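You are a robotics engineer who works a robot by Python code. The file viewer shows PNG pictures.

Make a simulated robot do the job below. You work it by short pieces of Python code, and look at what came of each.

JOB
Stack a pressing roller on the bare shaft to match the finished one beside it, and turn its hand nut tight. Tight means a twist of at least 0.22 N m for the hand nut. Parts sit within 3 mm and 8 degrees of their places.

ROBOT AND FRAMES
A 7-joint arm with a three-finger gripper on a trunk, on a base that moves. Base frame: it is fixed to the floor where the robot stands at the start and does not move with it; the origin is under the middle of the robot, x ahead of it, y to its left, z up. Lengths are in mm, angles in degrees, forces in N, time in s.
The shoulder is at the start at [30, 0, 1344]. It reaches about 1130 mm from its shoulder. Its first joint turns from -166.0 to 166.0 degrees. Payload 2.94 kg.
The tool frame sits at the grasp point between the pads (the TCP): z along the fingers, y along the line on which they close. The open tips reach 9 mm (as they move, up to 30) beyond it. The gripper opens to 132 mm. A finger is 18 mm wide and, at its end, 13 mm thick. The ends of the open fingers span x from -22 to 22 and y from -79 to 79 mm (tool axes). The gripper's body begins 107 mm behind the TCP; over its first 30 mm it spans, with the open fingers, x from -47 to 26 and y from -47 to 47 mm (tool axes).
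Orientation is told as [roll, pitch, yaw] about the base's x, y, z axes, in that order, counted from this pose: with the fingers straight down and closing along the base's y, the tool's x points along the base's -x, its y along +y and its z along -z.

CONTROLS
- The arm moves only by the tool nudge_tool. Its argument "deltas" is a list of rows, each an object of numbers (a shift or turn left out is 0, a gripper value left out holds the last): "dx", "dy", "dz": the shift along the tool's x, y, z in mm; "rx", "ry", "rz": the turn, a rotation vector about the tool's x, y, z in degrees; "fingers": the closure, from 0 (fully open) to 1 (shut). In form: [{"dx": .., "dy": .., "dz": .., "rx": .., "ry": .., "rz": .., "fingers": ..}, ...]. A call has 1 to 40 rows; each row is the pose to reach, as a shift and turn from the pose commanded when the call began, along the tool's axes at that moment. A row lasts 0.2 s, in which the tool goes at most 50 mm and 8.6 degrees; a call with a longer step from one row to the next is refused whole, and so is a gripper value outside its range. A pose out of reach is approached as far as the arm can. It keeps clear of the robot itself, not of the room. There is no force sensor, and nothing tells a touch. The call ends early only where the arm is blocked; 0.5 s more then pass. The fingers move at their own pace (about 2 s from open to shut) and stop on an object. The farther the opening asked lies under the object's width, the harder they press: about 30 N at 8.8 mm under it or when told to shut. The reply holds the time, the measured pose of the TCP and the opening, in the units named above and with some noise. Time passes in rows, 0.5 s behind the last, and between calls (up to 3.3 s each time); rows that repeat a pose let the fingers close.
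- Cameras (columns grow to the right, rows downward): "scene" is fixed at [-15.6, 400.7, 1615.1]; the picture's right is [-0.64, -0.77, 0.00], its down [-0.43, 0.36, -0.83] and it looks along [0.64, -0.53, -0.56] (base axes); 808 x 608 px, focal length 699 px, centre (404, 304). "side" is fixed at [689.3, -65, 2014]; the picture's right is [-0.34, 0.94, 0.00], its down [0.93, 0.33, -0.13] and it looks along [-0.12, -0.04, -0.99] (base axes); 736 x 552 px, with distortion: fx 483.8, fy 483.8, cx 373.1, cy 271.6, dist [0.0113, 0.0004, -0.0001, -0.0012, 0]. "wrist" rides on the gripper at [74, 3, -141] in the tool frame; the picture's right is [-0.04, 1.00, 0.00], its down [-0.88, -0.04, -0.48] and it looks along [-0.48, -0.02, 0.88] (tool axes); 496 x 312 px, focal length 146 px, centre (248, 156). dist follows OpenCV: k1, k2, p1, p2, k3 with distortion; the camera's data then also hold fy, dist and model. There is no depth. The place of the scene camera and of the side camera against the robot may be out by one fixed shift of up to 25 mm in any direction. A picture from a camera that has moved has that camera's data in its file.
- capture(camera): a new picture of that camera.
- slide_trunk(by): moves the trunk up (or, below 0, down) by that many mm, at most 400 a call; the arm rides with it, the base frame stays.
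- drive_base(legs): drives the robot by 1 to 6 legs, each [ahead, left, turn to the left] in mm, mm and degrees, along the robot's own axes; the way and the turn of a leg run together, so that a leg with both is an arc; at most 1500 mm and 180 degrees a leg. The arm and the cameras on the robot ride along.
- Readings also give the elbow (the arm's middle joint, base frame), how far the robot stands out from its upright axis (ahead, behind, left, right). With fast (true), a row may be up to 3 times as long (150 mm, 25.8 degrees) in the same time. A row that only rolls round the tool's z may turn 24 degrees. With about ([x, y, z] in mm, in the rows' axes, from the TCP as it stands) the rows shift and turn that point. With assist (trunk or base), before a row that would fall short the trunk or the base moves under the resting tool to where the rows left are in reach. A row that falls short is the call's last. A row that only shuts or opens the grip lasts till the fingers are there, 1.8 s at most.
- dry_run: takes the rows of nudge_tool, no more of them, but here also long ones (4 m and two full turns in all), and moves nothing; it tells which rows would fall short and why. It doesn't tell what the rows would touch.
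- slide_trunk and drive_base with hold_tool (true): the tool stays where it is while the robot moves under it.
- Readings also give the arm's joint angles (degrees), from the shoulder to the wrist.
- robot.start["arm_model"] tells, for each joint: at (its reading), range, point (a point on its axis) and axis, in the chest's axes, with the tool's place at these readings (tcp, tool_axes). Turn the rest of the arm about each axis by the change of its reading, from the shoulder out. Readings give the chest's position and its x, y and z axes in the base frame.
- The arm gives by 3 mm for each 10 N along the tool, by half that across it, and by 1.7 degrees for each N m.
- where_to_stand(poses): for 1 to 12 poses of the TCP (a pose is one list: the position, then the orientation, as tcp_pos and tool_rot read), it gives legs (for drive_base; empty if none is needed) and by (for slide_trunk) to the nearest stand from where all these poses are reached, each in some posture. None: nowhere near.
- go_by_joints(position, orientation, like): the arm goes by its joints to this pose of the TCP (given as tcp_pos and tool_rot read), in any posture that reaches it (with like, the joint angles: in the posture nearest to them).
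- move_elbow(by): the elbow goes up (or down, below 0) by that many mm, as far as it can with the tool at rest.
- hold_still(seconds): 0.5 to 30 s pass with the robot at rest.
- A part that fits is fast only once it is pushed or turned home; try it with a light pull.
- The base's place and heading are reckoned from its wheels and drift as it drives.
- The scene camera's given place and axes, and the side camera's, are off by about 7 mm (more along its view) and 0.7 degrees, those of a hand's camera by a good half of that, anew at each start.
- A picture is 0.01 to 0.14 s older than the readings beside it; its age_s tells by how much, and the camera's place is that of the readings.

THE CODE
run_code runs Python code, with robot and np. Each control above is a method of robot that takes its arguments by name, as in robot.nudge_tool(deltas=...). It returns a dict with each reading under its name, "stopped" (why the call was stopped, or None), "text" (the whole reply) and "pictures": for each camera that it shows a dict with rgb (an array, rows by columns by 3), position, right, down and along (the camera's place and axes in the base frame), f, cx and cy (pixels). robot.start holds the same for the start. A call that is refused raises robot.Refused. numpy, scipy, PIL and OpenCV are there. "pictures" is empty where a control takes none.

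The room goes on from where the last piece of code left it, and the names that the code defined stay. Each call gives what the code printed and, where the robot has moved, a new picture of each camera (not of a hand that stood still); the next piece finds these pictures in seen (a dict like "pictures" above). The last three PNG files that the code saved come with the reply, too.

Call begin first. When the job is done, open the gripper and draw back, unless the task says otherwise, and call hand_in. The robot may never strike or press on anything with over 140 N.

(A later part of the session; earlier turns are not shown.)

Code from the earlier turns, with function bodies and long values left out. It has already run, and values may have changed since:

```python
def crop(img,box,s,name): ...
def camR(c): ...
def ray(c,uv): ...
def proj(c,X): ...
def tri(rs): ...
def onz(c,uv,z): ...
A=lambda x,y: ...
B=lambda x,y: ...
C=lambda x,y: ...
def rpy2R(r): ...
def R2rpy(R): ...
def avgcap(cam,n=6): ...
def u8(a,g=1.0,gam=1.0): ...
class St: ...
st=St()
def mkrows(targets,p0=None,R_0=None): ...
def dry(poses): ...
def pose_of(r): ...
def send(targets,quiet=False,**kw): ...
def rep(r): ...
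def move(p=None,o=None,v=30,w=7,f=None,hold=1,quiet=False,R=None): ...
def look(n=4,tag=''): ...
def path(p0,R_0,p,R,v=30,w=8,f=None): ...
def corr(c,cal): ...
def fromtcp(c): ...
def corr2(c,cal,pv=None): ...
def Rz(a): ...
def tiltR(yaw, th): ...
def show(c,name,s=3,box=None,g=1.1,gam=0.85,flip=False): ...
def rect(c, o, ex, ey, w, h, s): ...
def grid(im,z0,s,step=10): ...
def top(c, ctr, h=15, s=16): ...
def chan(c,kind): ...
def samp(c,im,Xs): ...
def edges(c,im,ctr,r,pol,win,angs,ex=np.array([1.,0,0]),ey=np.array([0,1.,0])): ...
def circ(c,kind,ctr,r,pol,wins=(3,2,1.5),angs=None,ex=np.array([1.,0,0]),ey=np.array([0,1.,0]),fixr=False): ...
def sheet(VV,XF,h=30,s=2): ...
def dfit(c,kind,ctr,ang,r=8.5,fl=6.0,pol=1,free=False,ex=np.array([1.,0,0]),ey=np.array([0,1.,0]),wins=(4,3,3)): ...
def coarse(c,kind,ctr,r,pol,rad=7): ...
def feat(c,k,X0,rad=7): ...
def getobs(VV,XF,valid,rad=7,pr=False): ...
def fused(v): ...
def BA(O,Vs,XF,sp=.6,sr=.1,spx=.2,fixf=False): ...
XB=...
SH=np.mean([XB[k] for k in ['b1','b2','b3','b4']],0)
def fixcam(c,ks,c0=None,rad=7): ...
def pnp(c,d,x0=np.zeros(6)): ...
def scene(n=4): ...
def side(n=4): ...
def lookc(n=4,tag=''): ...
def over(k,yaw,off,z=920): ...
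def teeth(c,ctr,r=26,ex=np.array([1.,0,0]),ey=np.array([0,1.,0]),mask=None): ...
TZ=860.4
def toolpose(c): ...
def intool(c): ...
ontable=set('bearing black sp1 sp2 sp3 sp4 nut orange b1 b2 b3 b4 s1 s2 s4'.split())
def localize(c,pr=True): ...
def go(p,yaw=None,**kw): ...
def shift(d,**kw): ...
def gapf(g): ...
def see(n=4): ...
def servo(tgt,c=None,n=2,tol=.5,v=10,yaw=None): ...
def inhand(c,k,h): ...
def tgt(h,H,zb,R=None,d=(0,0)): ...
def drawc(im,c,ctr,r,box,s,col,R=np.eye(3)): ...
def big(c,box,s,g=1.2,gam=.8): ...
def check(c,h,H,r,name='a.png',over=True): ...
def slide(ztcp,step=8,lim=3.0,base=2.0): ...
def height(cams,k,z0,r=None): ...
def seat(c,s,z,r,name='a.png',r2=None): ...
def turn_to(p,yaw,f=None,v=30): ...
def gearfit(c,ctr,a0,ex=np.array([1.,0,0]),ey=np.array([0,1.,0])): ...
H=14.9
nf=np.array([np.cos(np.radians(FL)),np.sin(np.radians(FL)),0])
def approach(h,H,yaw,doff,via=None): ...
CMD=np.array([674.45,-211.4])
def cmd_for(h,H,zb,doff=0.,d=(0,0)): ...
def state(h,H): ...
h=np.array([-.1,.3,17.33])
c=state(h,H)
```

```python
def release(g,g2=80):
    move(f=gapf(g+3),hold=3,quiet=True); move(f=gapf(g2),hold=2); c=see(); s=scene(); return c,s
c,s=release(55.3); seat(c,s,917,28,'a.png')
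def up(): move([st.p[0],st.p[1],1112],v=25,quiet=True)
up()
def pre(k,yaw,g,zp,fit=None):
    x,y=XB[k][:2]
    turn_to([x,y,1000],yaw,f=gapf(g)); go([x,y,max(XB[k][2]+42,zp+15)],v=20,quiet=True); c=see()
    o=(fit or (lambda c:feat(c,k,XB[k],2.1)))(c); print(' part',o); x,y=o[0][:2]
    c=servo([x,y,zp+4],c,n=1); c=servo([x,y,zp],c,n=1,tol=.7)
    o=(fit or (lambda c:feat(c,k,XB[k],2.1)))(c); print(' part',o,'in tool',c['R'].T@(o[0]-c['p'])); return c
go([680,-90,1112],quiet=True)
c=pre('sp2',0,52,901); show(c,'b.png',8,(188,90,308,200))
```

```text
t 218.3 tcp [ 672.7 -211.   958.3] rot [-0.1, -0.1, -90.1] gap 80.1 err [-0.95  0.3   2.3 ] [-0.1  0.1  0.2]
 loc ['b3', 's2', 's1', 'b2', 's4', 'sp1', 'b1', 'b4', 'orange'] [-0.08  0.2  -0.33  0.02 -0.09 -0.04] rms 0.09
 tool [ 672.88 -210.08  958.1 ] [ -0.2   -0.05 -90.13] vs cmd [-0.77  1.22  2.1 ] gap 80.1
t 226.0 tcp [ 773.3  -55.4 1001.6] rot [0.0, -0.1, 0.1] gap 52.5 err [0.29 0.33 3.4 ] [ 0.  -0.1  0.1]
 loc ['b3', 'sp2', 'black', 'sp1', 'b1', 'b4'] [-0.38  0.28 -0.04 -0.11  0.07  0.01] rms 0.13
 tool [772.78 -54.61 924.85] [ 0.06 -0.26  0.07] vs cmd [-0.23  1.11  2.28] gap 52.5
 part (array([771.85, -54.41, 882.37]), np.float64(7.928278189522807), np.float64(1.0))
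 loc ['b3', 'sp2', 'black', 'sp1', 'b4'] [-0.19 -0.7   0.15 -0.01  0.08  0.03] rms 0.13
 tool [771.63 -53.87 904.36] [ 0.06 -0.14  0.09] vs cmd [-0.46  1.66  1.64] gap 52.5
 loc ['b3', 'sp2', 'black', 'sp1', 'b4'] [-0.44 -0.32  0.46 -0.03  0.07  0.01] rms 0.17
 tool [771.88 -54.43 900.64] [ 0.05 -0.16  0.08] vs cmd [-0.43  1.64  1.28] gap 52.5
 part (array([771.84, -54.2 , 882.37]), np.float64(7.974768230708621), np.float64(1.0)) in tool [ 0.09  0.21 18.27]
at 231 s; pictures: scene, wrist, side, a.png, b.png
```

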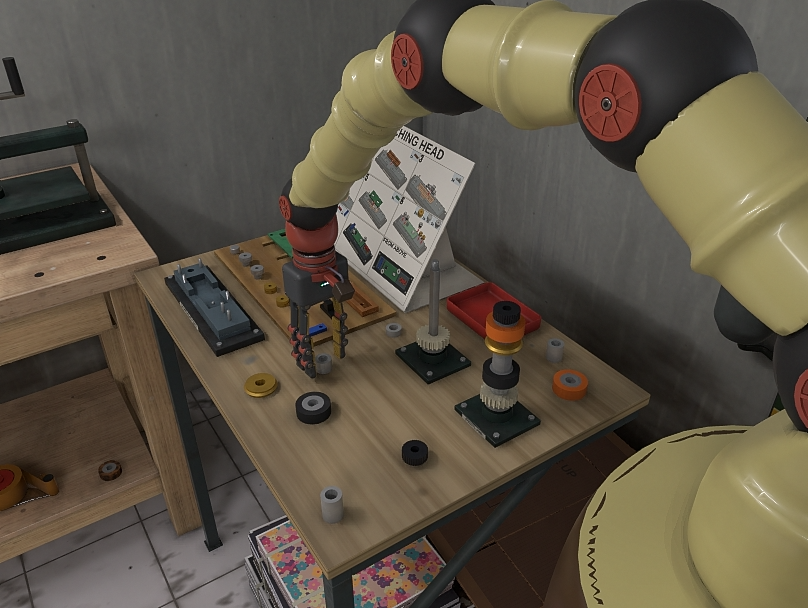

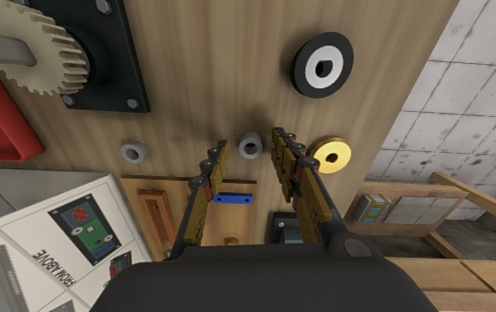

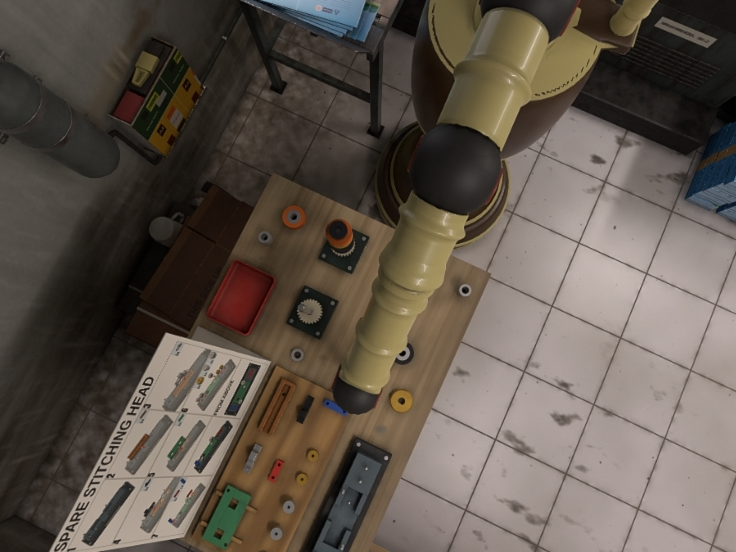

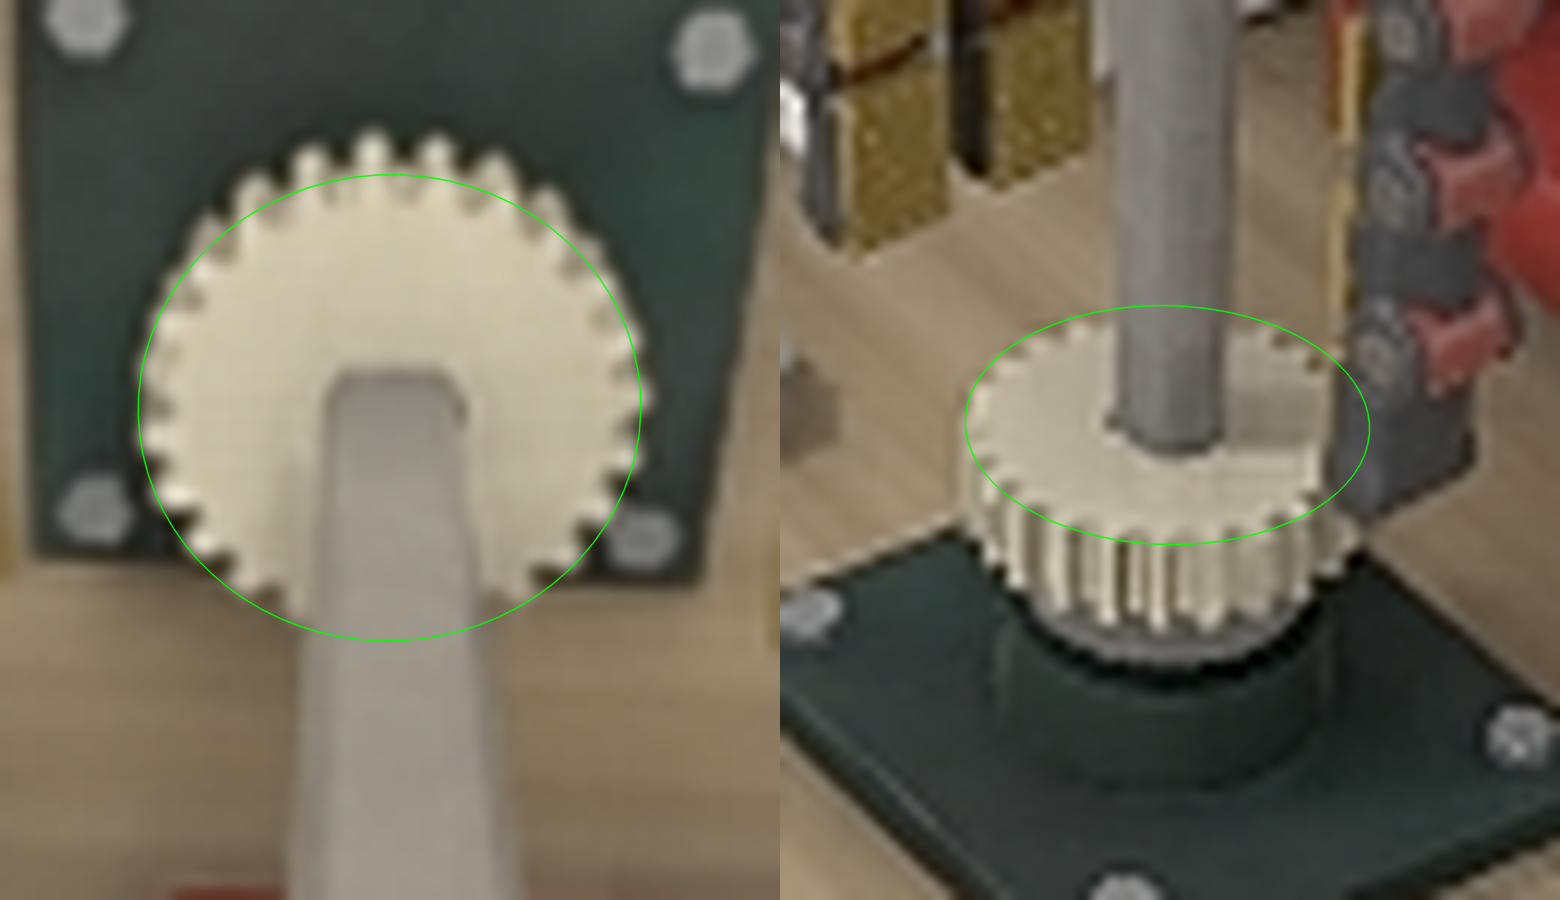

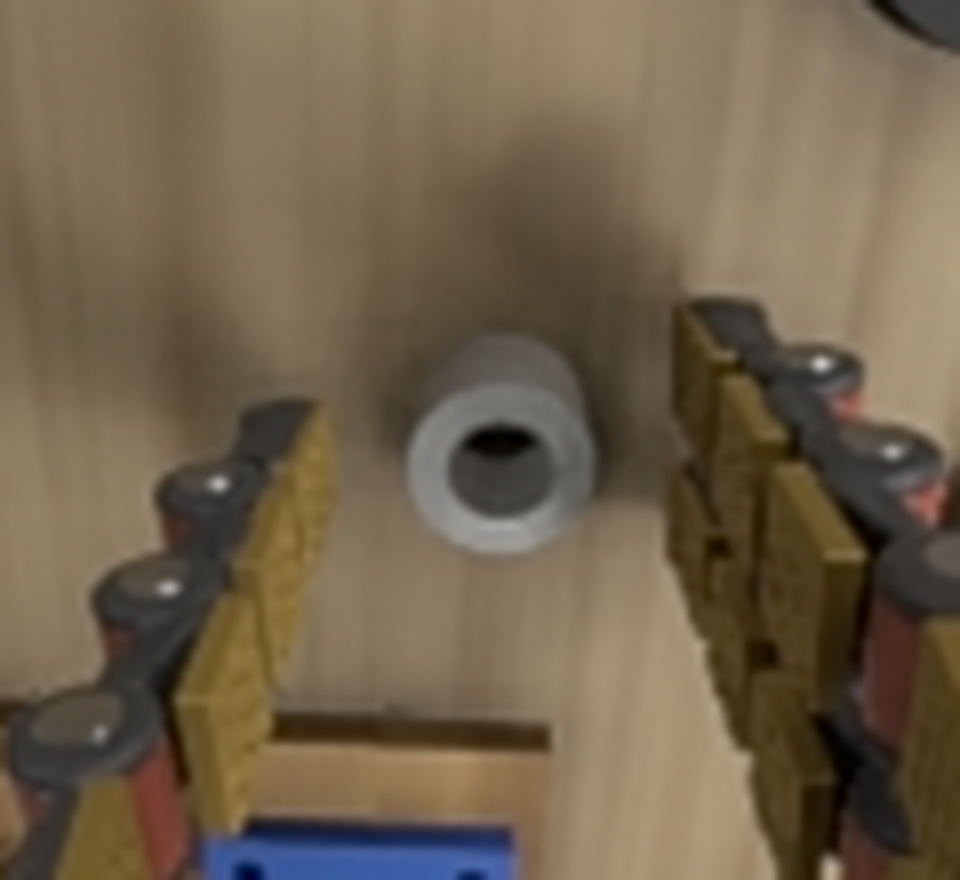

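```python
def grab(k,dia,fit=None,under=7.5):
    move(f=gapf(dia+5),hold=1,quiet=True); move(f=gapf(dia-under),hold=3); ontable.discard(k)
    c=see(); o=(fit or (lambda c,x:feat(c,k,x,2.1)))(c,XB[k]); h=c['R'].T@(o[0]-c['p']); print(' gripped',o,h)
    shift([0,0,30],v=8,quiet=True); c=see(); o=(fit or (lambda c,x:feat(c,k,x,2.1)))(intool(c),h); print(' lifted',o)
    return c,o[0],XB[k][2]-TZ
c,h,H=grab('sp2',27.5)
c=approach(h,H,-90,0,via=[770,-55,1000]); print(feat(intool(c),'sp2',h,2.1)); s=check(c,h,H,14)
```

```text
t 233.4 tcp [771.8 -54.1 901.1] rot [-0.1, 0.2, 0.1] gap 26.7 err [-0.52  1.97  1.74] [-0.1  0.2  0.1]
 loc ['b3', 'black', 'sp1', 'b4'] [-0.37 -0.06 -0.07 -0.03  0.05 -0.01] rms 0.19
 tool [771.62 -54.79 901.  ] [-0.09  0.09  0.09] vs cmd [-0.69  1.28  1.64] gap 26.7
 gripped (array([771.82, -54.03, 882.37]), np.float64(8.056518619519517), np.float64(1.0)) [-0.23  0.79 18.63]
 loc ['b3', 'black', 'sp1', 'b1', 'b4'] [ 0.2  -0.05 -0.35 -0.05  0.11  0.  ] rms 0.13
 tool [771.15 -55.8  930.99] [-0.03  0.06  0.08] vs cmd [-1.17  0.27  1.63] gap 26.7
 lifted (array([ 1.33,  0.87, 18.63]), np.float64(9.256308349811862), np.float64(0.7083333333333333))
t 240.2 tcp [ 651.3  -80.7 1120. ] rot [-0.4, -0.1, -90.0] gap 26.7 err [0.1 0.5 1.8] [-0.1  0.4 -0. ]
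t 242.7 tcp [ 672.8 -212.9 1126.2] rot [-0.1, 0.1, -89.9] gap 26.7 err [-0.55  0.46  2.4 ] [0.1 0.1 0.1]
 loc ['b3', 's2', 's1', 'b2', 'sp3', 'sp1', 'b1', 'nut', 'b4', 'orange'] [ 0.04  0.03 -0.86  0.03 -0.06  0.03] rms 0.08
 tool [ 672.97 -212.33 1127.2 ] [ -0.12   0.11 -89.97] vs cmd [-0.37  1.03  3.4 ] gap 26.7
 loc ['b3', 's2', 's1', 'b2', 'sp3', 's4', 'sp1', 'b1', 'nut', 'orange'] [ 0.47  0.33 -0.58  0.01  0.01 -0.01] rms 0.08
 tool [ 671.6  -211.78 1103.21] [ -0.14   0.06 -89.95] vs cmd [-1.    1.49  3.01] gap 26.7
 bottom [ 672.37 -210.4  1062.61] [-0.64  0.42]
(array([-0.03,  0.78, 18.63]), np.float64(8.302428596121015), np.float64(0.8333333333333333))
 part bottom [ 672.37 -210.4  1062.61] off [-0.64  0.42]
at 245 s; pictures: scene, wrist, side, a.png
```

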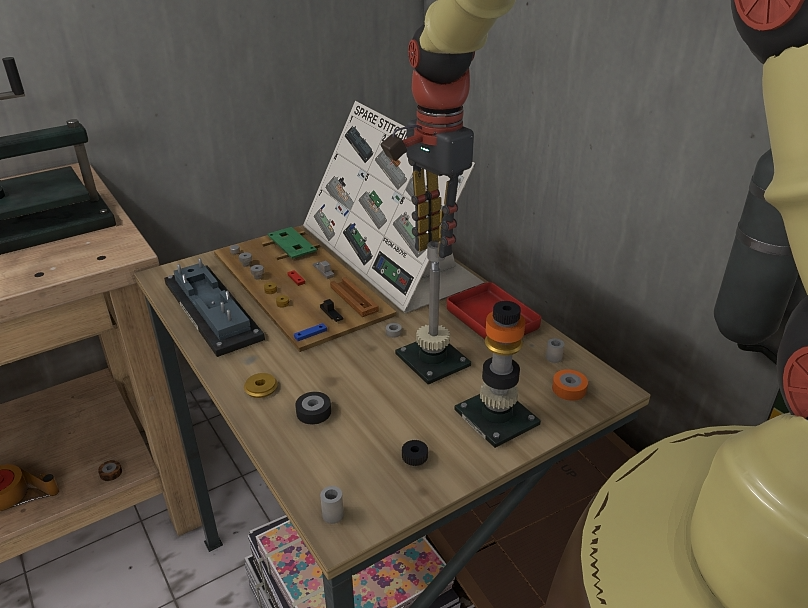

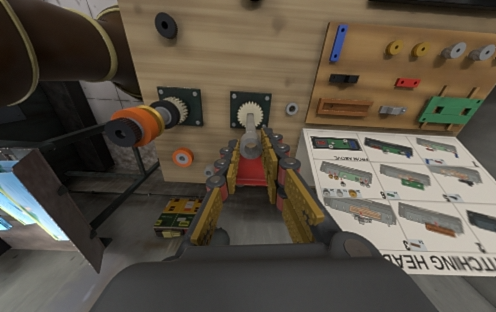

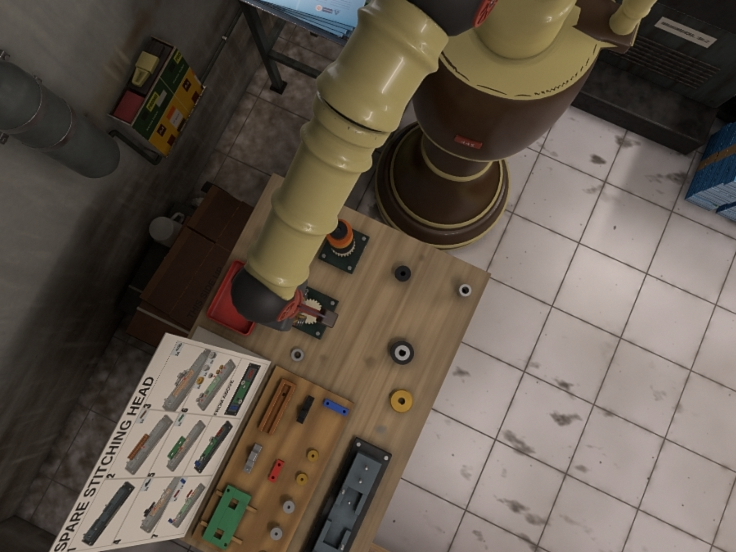

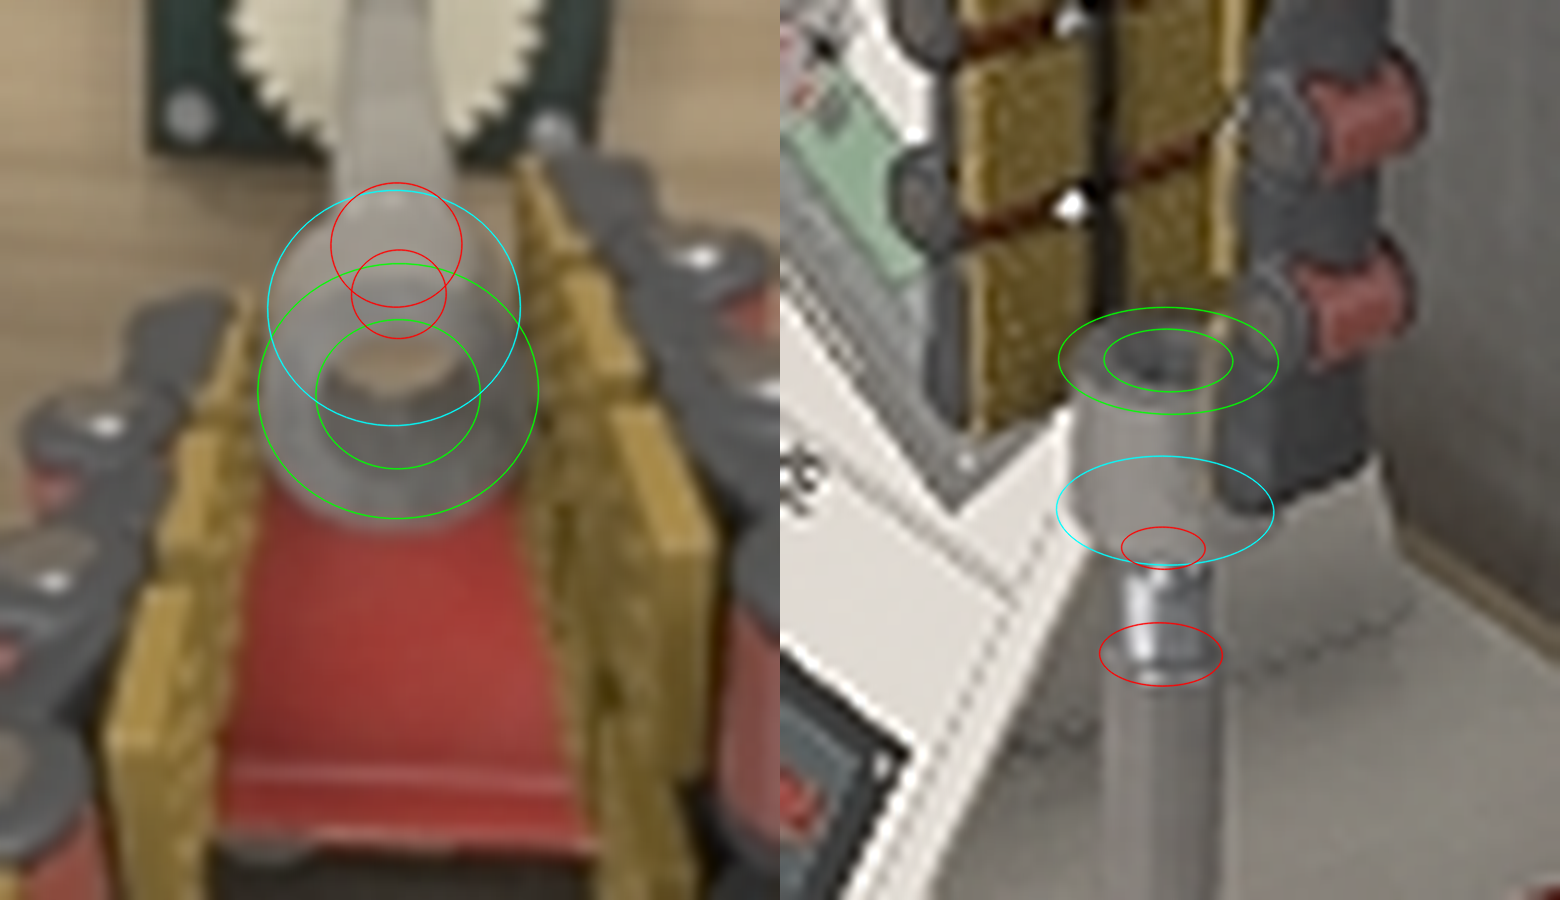

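```python
h=np.array([-.15,.79,18.63]); CMD=np.array([674.05,-211.5])
def insert(h,H,doff=0.):
    move(cmd_for(h,H,1058,doff),v=2,quiet=True); c=state(h,H)
    move(cmd_for(h,H,1052,doff),v=1.5,quiet=True); c=state(h,H)
    if c['pb'][2]>1054.3: print('blocked at tip'); return c,False
    move(cmd_for(h,H,1042.5,0),v=2,quiet=True); c=state(h,H)
    if c['pb'][2]>1044.8: print('blocked on thread'); return c,False
    d=-(c['pb'][:2]-SH[:2]-[0,.2]); d=np.clip(d*.6,-.7,.7)
    move(cmd_for(h,H,1036.5,0,d),v=1,quiet=True); c=state(h,H)
    return c,c['pb'][2]<1038.5
c,ok=insert(h,H); print(ok); s=check(c,h,H,14)
```

```text
loc ['b3', 's2', 's1', 'b2', 's4', 'sp1', 'b1', 'nut', 'orange'] [ 0.38  0.16 -0.1  -0.02  0.02  0.01] rms 0.09
 tool [ 672.42 -209.69 1099.68] [ -0.12   0.08 -89.94] vs cmd [-0.84  1.66  3.09] gap 26.7
 bottom [ 673.13 -209.78 1059.09] off [0.12 1.04] lag 1.0867593115226555
 loc ['b3', 's2', 's1', 'b2', 's4', 'sp1', 'b1', 'nut', 'orange'] [-0.19  0.28 -0.49 -0.03 -0.09 -0.03] rms 0.1
 tool [ 672.29 -209.52 1093.37] [ -0.19   0.05 -89.94] vs cmd [-0.97  1.83  2.78] gap 26.7
 bottom [ 672.94 -209.64 1052.78] off [-0.07  1.19] lag 0.7774995197198677
 loc ['b3', 's2', 's1', 'b2', 's4', 'sp1', 'b1', 'nut', 'orange'] [-0.14  0.46  0.41 -0.04 -0.02 -0.05] rms 0.09
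 tool [ 672.53 -209.98 1083.51] [ -0.16   0.06 -89.94] vs cmd [-0.73  1.37  2.41] gap 26.7
 bottom [ 673.2  -210.08 1042.91] off [0.19 0.74] lag 0.4090806930796589
 loc ['b3', 's2', 's1', 'b2', 's4', 'sp1', 'b1', 'nut', 'orange'] [-0.01  0.37 -0.3  -0.02 -0.07 -0.01] rms 0.11
 tool [ 672.37 -210.46 1077.61] [ -0.12   0.04 -89.95] vs cmd [-0.78  1.21  2.51] gap 26.7
 bottom [ 673.08 -210.58 1037.01] off [0.07 0.24] lag 0.5095860629937761
True
 part bottom [ 673.08 -210.58 1037.01] off [0.07 0.24]
at 252 s; pictures: scene, wrist, side, a.png
```

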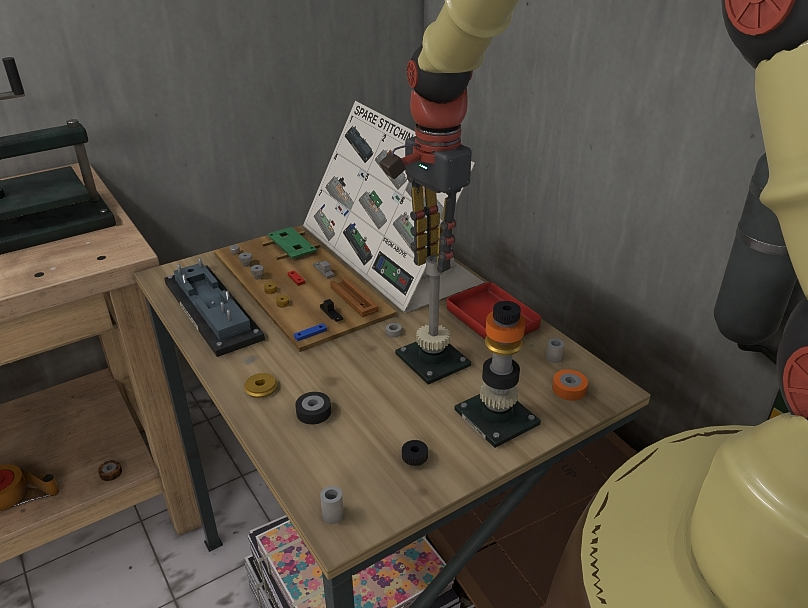

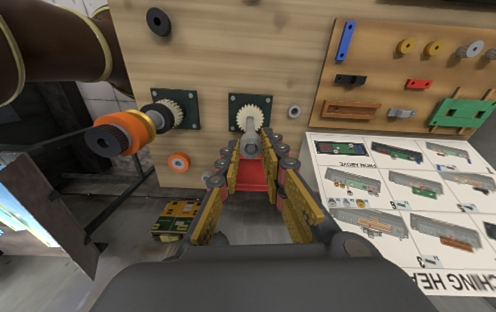

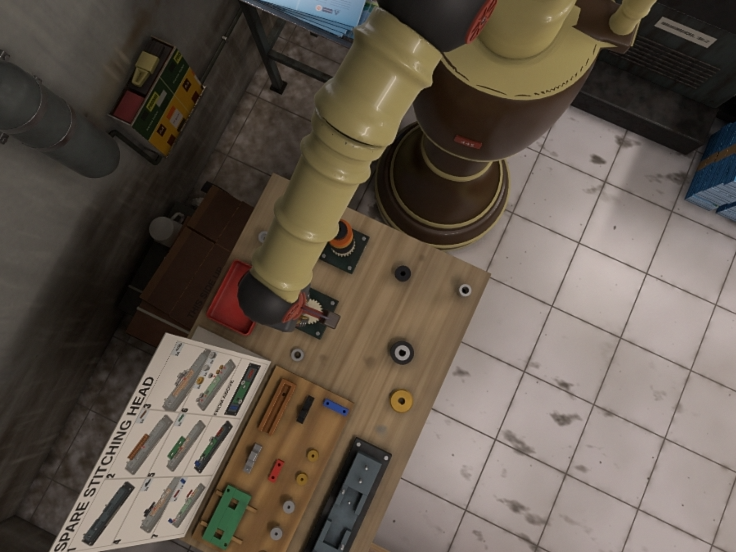

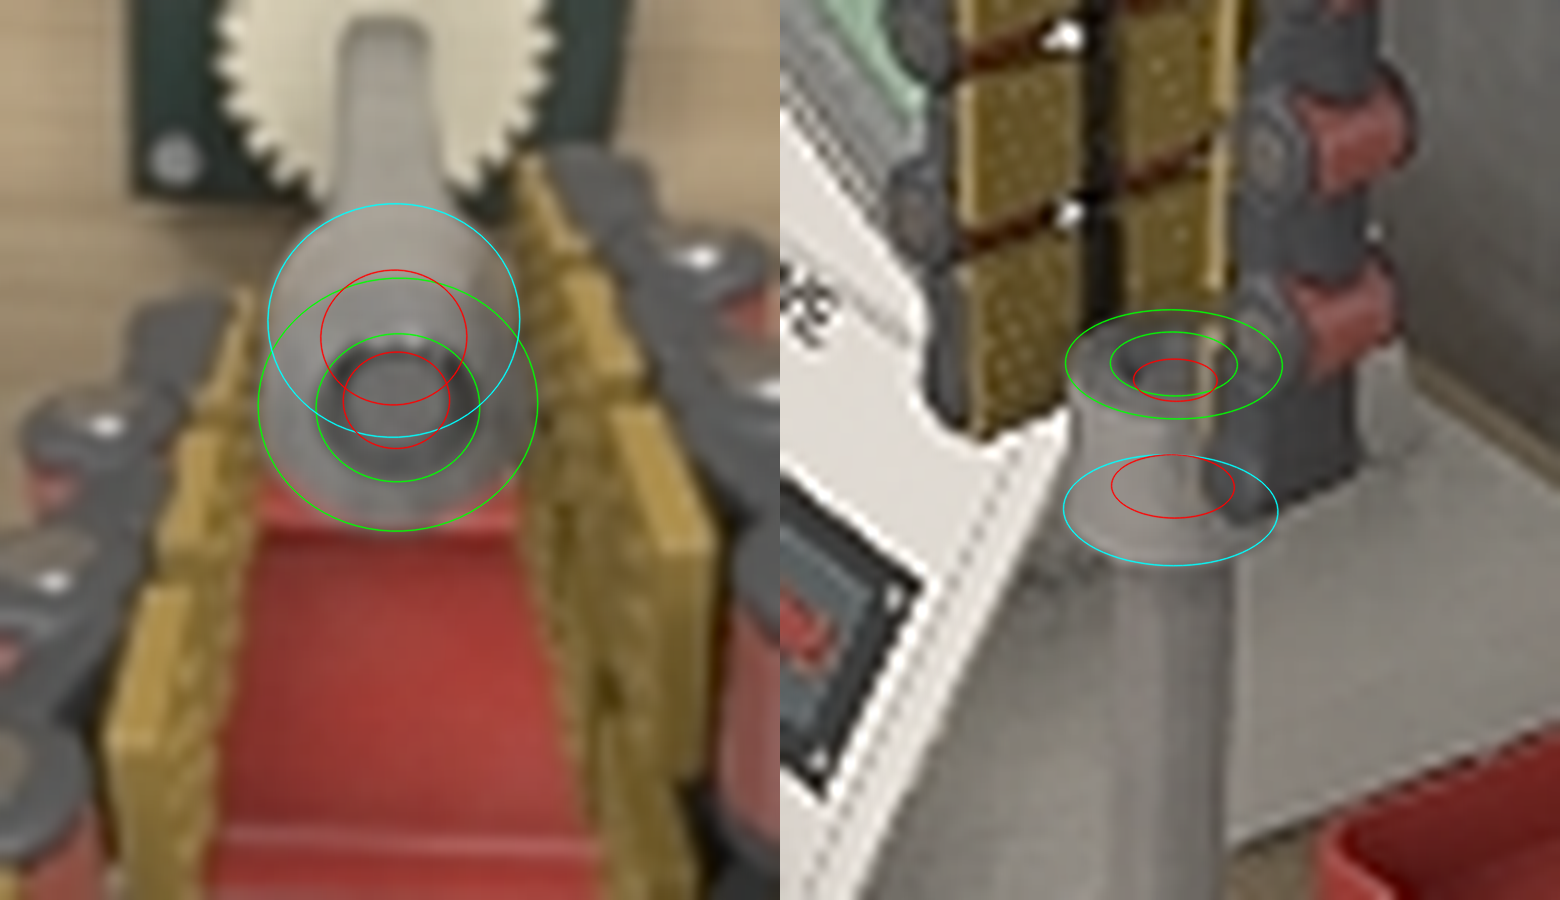

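```python
CMD=np.array([674.0,-211.75])
ok=slide(1066,5) and slide(959,10); print(ok)
c=state(h,H)
if ok:
    c,s=release(26.7,70); seat(c,s,939.5,14,'a.png'); up()
    go([680,-90,1112],quiet=True)
    c=pre('black',4.7,78,893); show(c,'b.png',8,(188,90,308,200)); print(dfit(c,'L',XB['black'],179,r=8,fl=6))
```

```text
z 1072.5 err [-0.15  1.27  2.4 ] [-0.1, 0.1, -89.9]
  z 1065.8 err [-0.45  1.57  0.7 ] [-0.1, 0.2, -89.9]
  z 1066.1 err [-0.85  1.67  2.1 ] [-0.1, 0.1, -89.9]
  z 1055.8 err [-0.35  1.67  1.8 ] [0.1, -0.1, -90.0]
  z 1045.7 err [-0.95  0.67  1.7 ] [-0.1, 0.1, -89.8]
  z 1036.1 err [-0.35  1.67  2.1 ] [0.0, 0.1, -89.8]
  z 1026.4 err [0.05 0.97 2.4 ] [-0.1, 0.2, -89.8]
  z 1015.2 err [-0.65  1.67  1.2 ] [0.0, 0.1, -89.8]
  z 1005.9 err [-0.45  0.87  1.9 ] [-0.1, 0.1, -89.8]
  z 994.9 err [-0.15  0.97  0.9 ] [0.0, 0.1, -89.8]
  z 986.4 err [-0.55  1.97  2.4 ] [0.0, 0.1, -89.8]
  z 976.8 err [-0.45  2.27  2.8 ] [0.0, 0.1, -89.8]
  z 965.5 err [-0.35  1.67  1.5 ] [-0.1, 0.1, -89.8]
  z 960.3 err [-0.85  1.67  3.3 ] [0.0, 0.1, -89.8]
True
 loc ['b3', 's2', 's1', 's4', 'sp1', 'b1', 'orange'] [ 0.15  0.43  0.32 -0.02 -0.01 -0.03] rms 0.08
 tool [ 671.95 -210.54  959.73] [ -0.05   0.05 -89.91] vs cmd [-1.2   1.13  2.73] gap 26.7
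 bottom [ 672.7  -210.66  919.13] off [-0.31  0.17] lag 0.7293369492390411
t 267.0 tcp [ 672.6 -210.3  959.1] rot [-0.2, 0.2, -89.8] gap 69.7 err [-0.55  1.37  2.1 ] [0.2 0.2 0.2]
 loc ['b3', 's2', 's1', 'b2', 's4', 'sp1', 'b1', 'b4', 'orange'] [-0.29  0.24  0.05  0.01 -0.04 -0.01] rms 0.07
 tool [ 672.01 -210.53  959.53] [ -0.28   0.22 -89.9 ] vs cmd [-1.13  1.14  2.53] gap 69.7
t 275.4 tcp [ 692.5   18.3 1001. ] rot [-0.1, 0.1, 4.6] gap 77.7 err [-0.5  1.5  2.8] [-0.11  0.09 -0.1 ]
 loc ['b3', 'black', 'b1'] [ 0.22  0.04 -0.08  0.02  0.02 -0.01] rms 0.05
 tool [692.97  18.13 923.04] [-0.13  0.13  4.59] vs cmd [-0.03  1.33  2.34] gap 77.7
 part (array([691.8 ,  17.94, 880.5 ]), np.float64(17.30412070336235), np.float64(1.0))
 loc ['b3', 'black', 'b1'] [-0.56 -0.36  0.28  0.02 -0.    0.03] rms 0.04
 tool [691.09  17.91 897.37] [-0.16  0.18  4.57] vs cmd [-0.74  1.3   2.71] gap 77.7
 loc ['black', 'b1'] [-0.02 -0.16 -0.26  0.02 -0.02  0.  ] rms 0.01
 tool [691.5   17.99 892.55] [-0.1   0.13  4.59] vs cmd [-1.04  1.35  2.26] gap 77.7
 part (array([691.8 ,  17.99, 880.5 ]), np.float64(17.250068656460723), np.float64(1.0)) in tool [-0.33  0.   12.05]
(array([691.96,  18.1 , 880.5 ]), np.float64(-179.35119186257833), 8, 6, np.float64(1.0))
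at 280 s; pictures: scene, wrist, side, a.png, b.png
```

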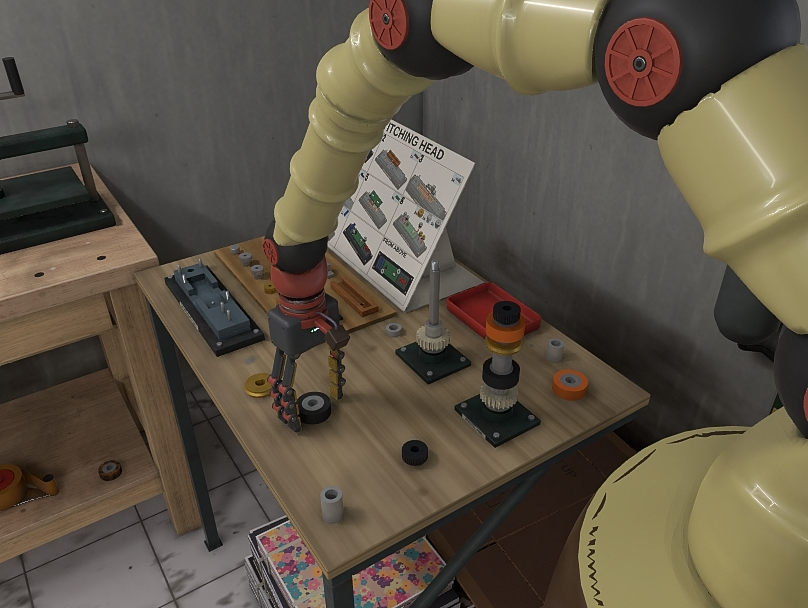

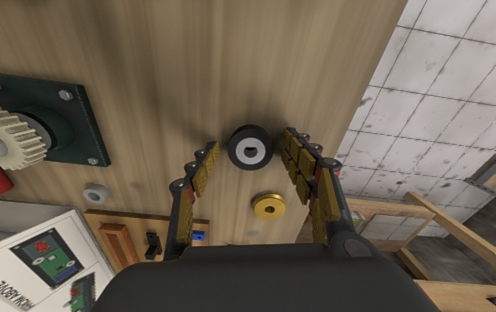

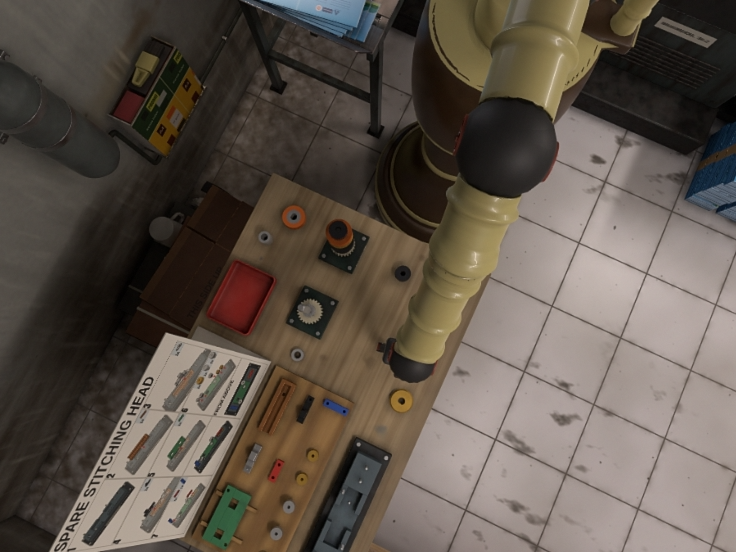

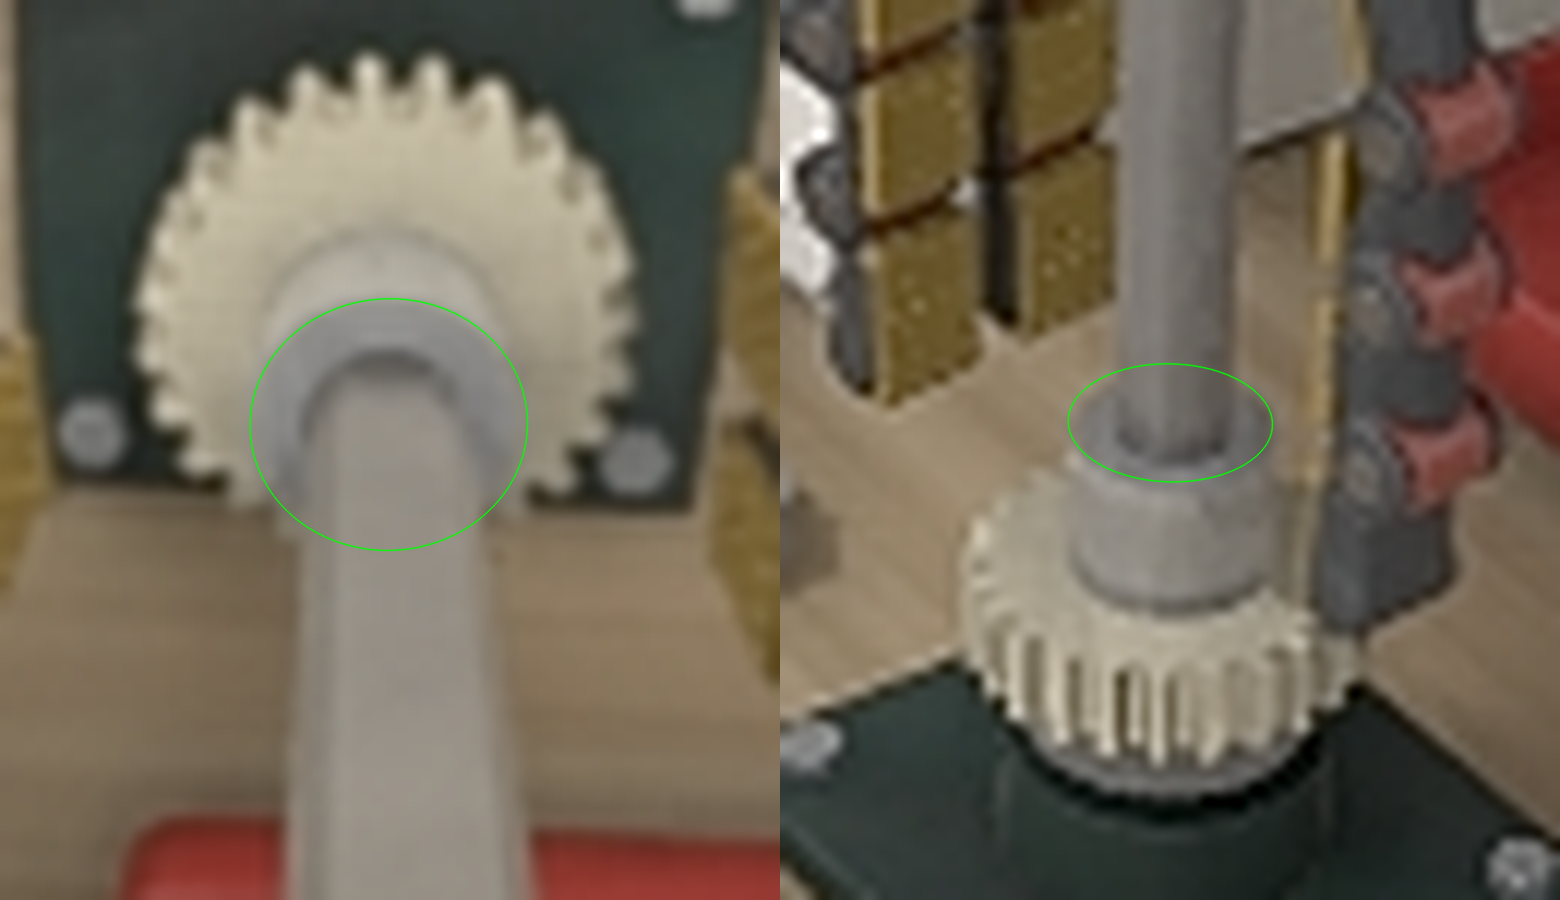

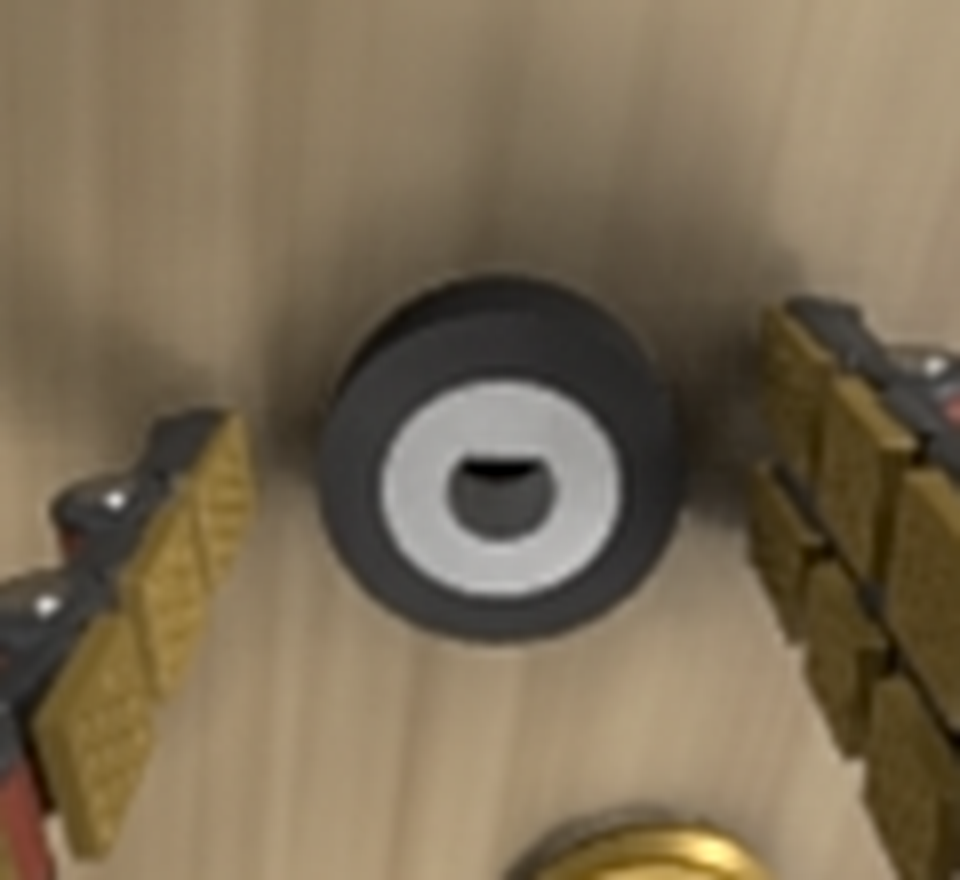

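```python
c,h,H=grab('black',53.5); print(dfit(intool(c),'L',h,5,r=8,fl=6))
c=approach(h,H,-90.3,.7,via=[690,18,1000]); print(feat(intool(c),'black',h,2.1),dfit(intool(c),'L',h,5,r=8,fl=6)); s=check(c,h,H,27)
```

```text
t 282.6 tcp [690.1  18.  890.6] rot [0.2, 0.0, 4.6] gap 53.3 err [-2.44  1.36  0.31] [ 0.2   0.02 -0.1 ]
 loc ['b1'] [-0.32  1.   -0.18 -0.02 -0.03 -0.05] rms 0.02
 tool [691.07  17.93 891.85] [ 0.05 -0.02  4.58] vs cmd [-1.47  1.29  1.56] gap 53.3
 gripped (array([691.65,  18.44, 880.5 ]), np.float64(17.245763530731214), np.float64(1.0)) [-0.61  0.45 11.35]
 loc ['b1'] [ 0.22 -0.13  0.17  0.    0.03  0.02] rms 0.01
 tool [691.49  17.41 922.05] [ 0.11 -0.01  4.55] vs cmd [-1.05  0.77  1.76] gap 53.3
 lifted (array([-0.62,  0.46, 11.35]), np.float64(17.2449418856053), np.float64(1.0))
(array([-0.5 ,  0.46, 11.35]), np.float64(11.889725388042791), 8, 6, np.float64(1.0))
t 289.1 tcp [ 650.9  -79.  1120.4] rot [0.0, 0.0, -90.3] gap 53.3 err [-0.3  2.2  2.2] [0. 0. 0.]
t 291.9 tcp [ 671.9 -207.9 1116.3] rot [0.0, 0.0, -90.2] gap 53.3 err [-1.93  2.8   1.65] [0.  0.  0.1]
 loc ['b3', 's2', 's1', 'b2', 's4', 'b1', 'nut', 'orange'] [ 0.27  0.34 -0.23 -0.06 -0.    0.02] rms 0.08
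 tool [ 672.04 -208.27 1117.58] [ -0.06  -0.   -90.24] vs cmd [-1.79  2.43  2.94] gap 53.3
 loc ['b3', 's2', 's1', 'b2', 's4', 'b1', 'nut', 'orange'] [ 0.04  0.18 -0.34 -0.01 -0.04  0.01] rms 0.09
 tool [ 673.37 -210.09 1094.39] [ -0.08   0.01 -90.23] vs cmd [-1.08  1.85  2.88] gap 53.3
 bottom [ 673.78 -210.7  1062.94] [0.77 0.12]
(array([-0.54,  0.45, 11.35]), np.float64(17.199536516247445), np.float64(1.0)) (array([-0.25,  0.44, 11.35]), np.float64(4.684868965354667), 8, 6, np.float64(0.8222222222222222))
 part bottom [ 673.78 -210.7  1062.94] off [0.77 0.12]
at 294 s; pictures: scene, wrist, side, a.png
```

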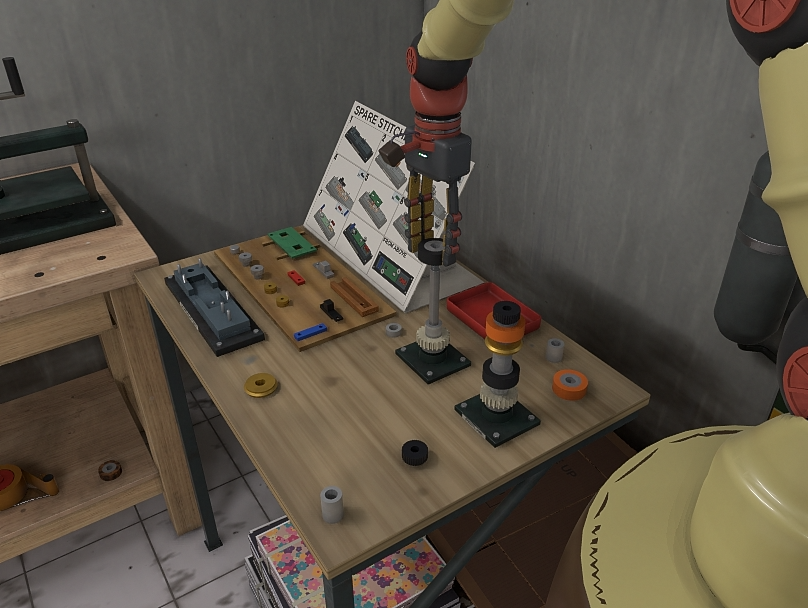

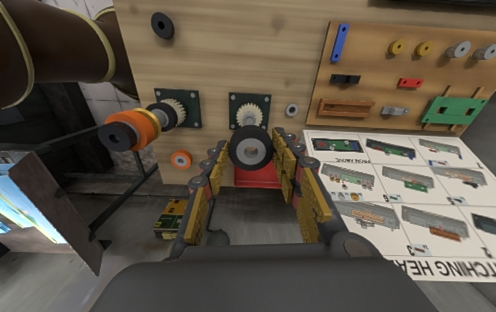

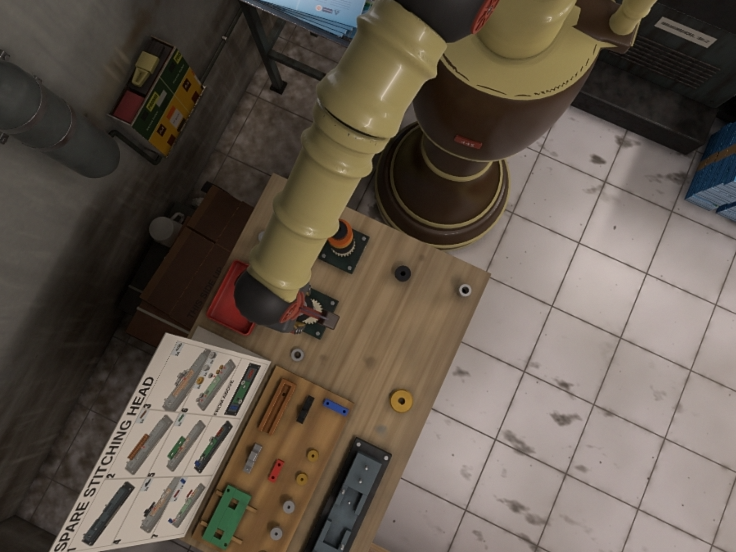

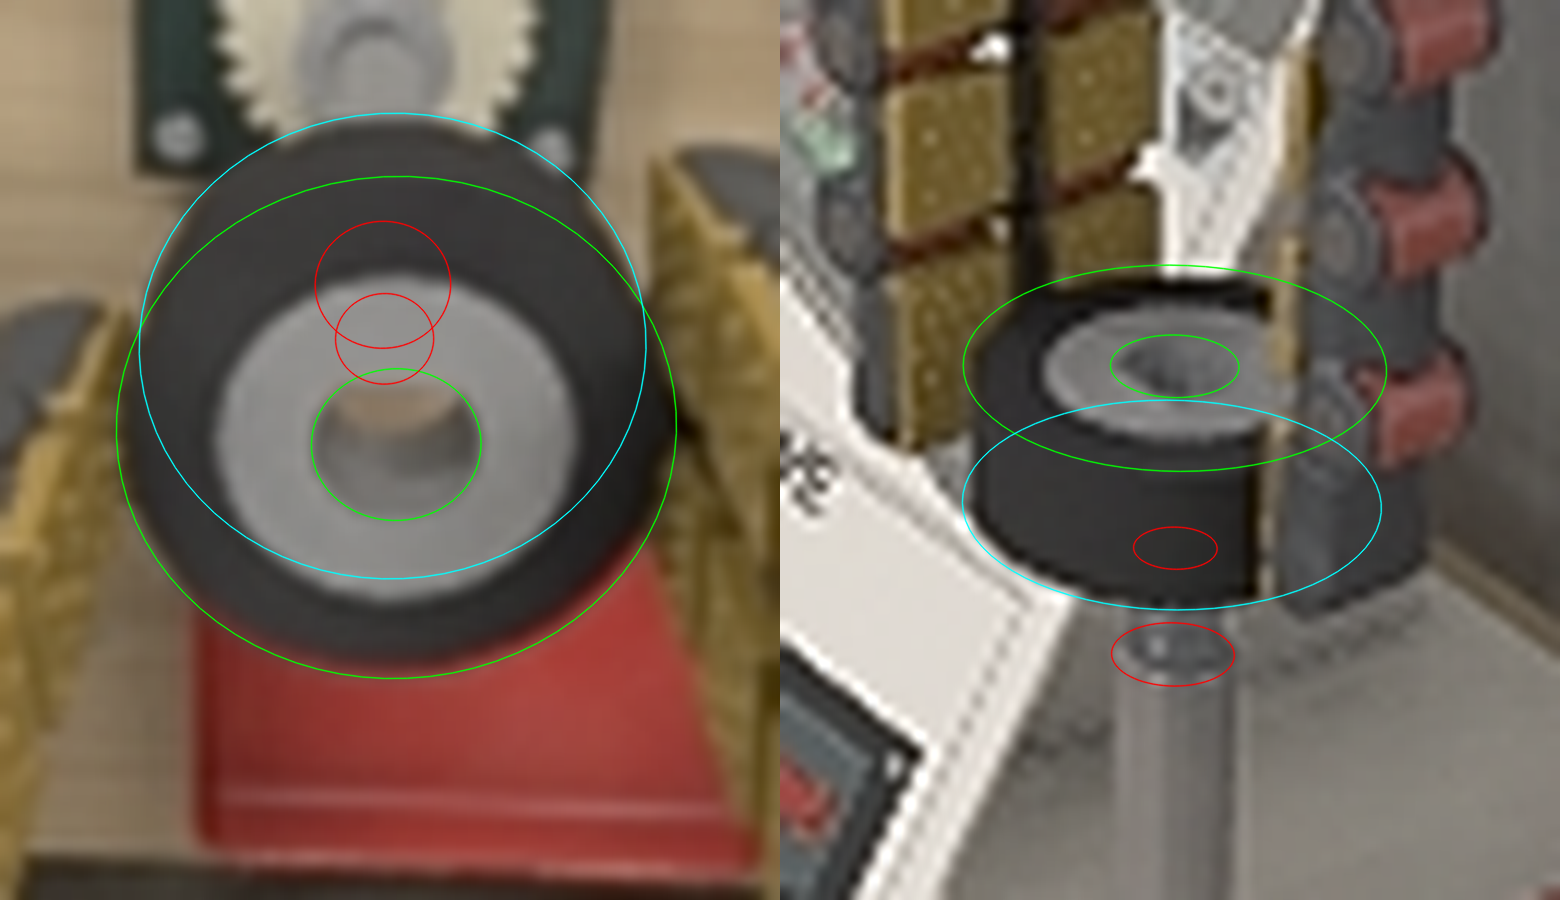

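```python
h=np.array([-.4,.45,11.75])
c,ok=insert(h,H,.6); print(ok); print(feat(intool(c),'black',h,2.1)); s=check(c,h,H,27)
```

```text
loc ['b3', 's2', 's1', 'b2', 's4', 'b1', 'nut', 'orange'] [-0.08  0.02  0.03 -0.03 -0.03  0.  ] rms 0.08
 tool [ 672.91 -209.36 1090.93] [ -0.07   0.05 -90.23] vs cmd [-0.71  1.39  3.08] gap 53.3
 bottom [ 673.32 -209.73 1059.08] off [0.3  1.09] lag 1.083980496797949
 loc ['b3', 's2', 's1', 'b2', 's4', 'sp1', 'b1', 'nut', 'orange'] [-0.22  0.03 -0.54  0.   -0.15 -0.02] rms 0.1
 tool [ 672.69 -210.17 1083.75] [ -0.12   0.08 -90.27] vs cmd [-0.93  0.58  1.9 ] gap 53.3
 bottom [ 673.07 -210.53 1051.9 ] off [0.06 0.29] lag -0.09995728264493664
 loc ['b3', 's2', 's1', 'b2', 's4', 'sp1', 'b1', 'nut', 'orange'] [-0.25  0.03  0.24 -0.03 -0.05 -0.04] rms 0.1
 tool [ 673.38 -209.66 1074.95] [ -0.03   0.01 -90.21] vs cmd [-0.17  1.69  2.6 ] gap 53.3
 bottom [ 673.82 -210.06 1043.1 ] off [0.8  0.76] lag 0.5971676167605438
 loc ['b3', 's2', 's1', 'b2', 's4', 'sp1', 'b1', 'nut', 'orange'] [ 0.28 -0.21 -0.57  0.03 -0.02 -0.01] rms 0.1
 tool [ 672.71 -210.53 1068.09] [ -0.06   0.1  -90.21] vs cmd [-0.36  1.16  1.74] gap 53.3
 bottom [ 673.13 -210.88 1036.24] off [ 0.11 -0.05] lag -0.26185353363644026
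True
(array([-0.75,  0.47, 11.75]), np.float64(17.245424635485353), np.float64(1.0))
 part bottom [ 673.13 -210.88 1036.24] off [ 0.11 -0.05]
at 301 s; pictures: scene, wrist, side, a.png
```

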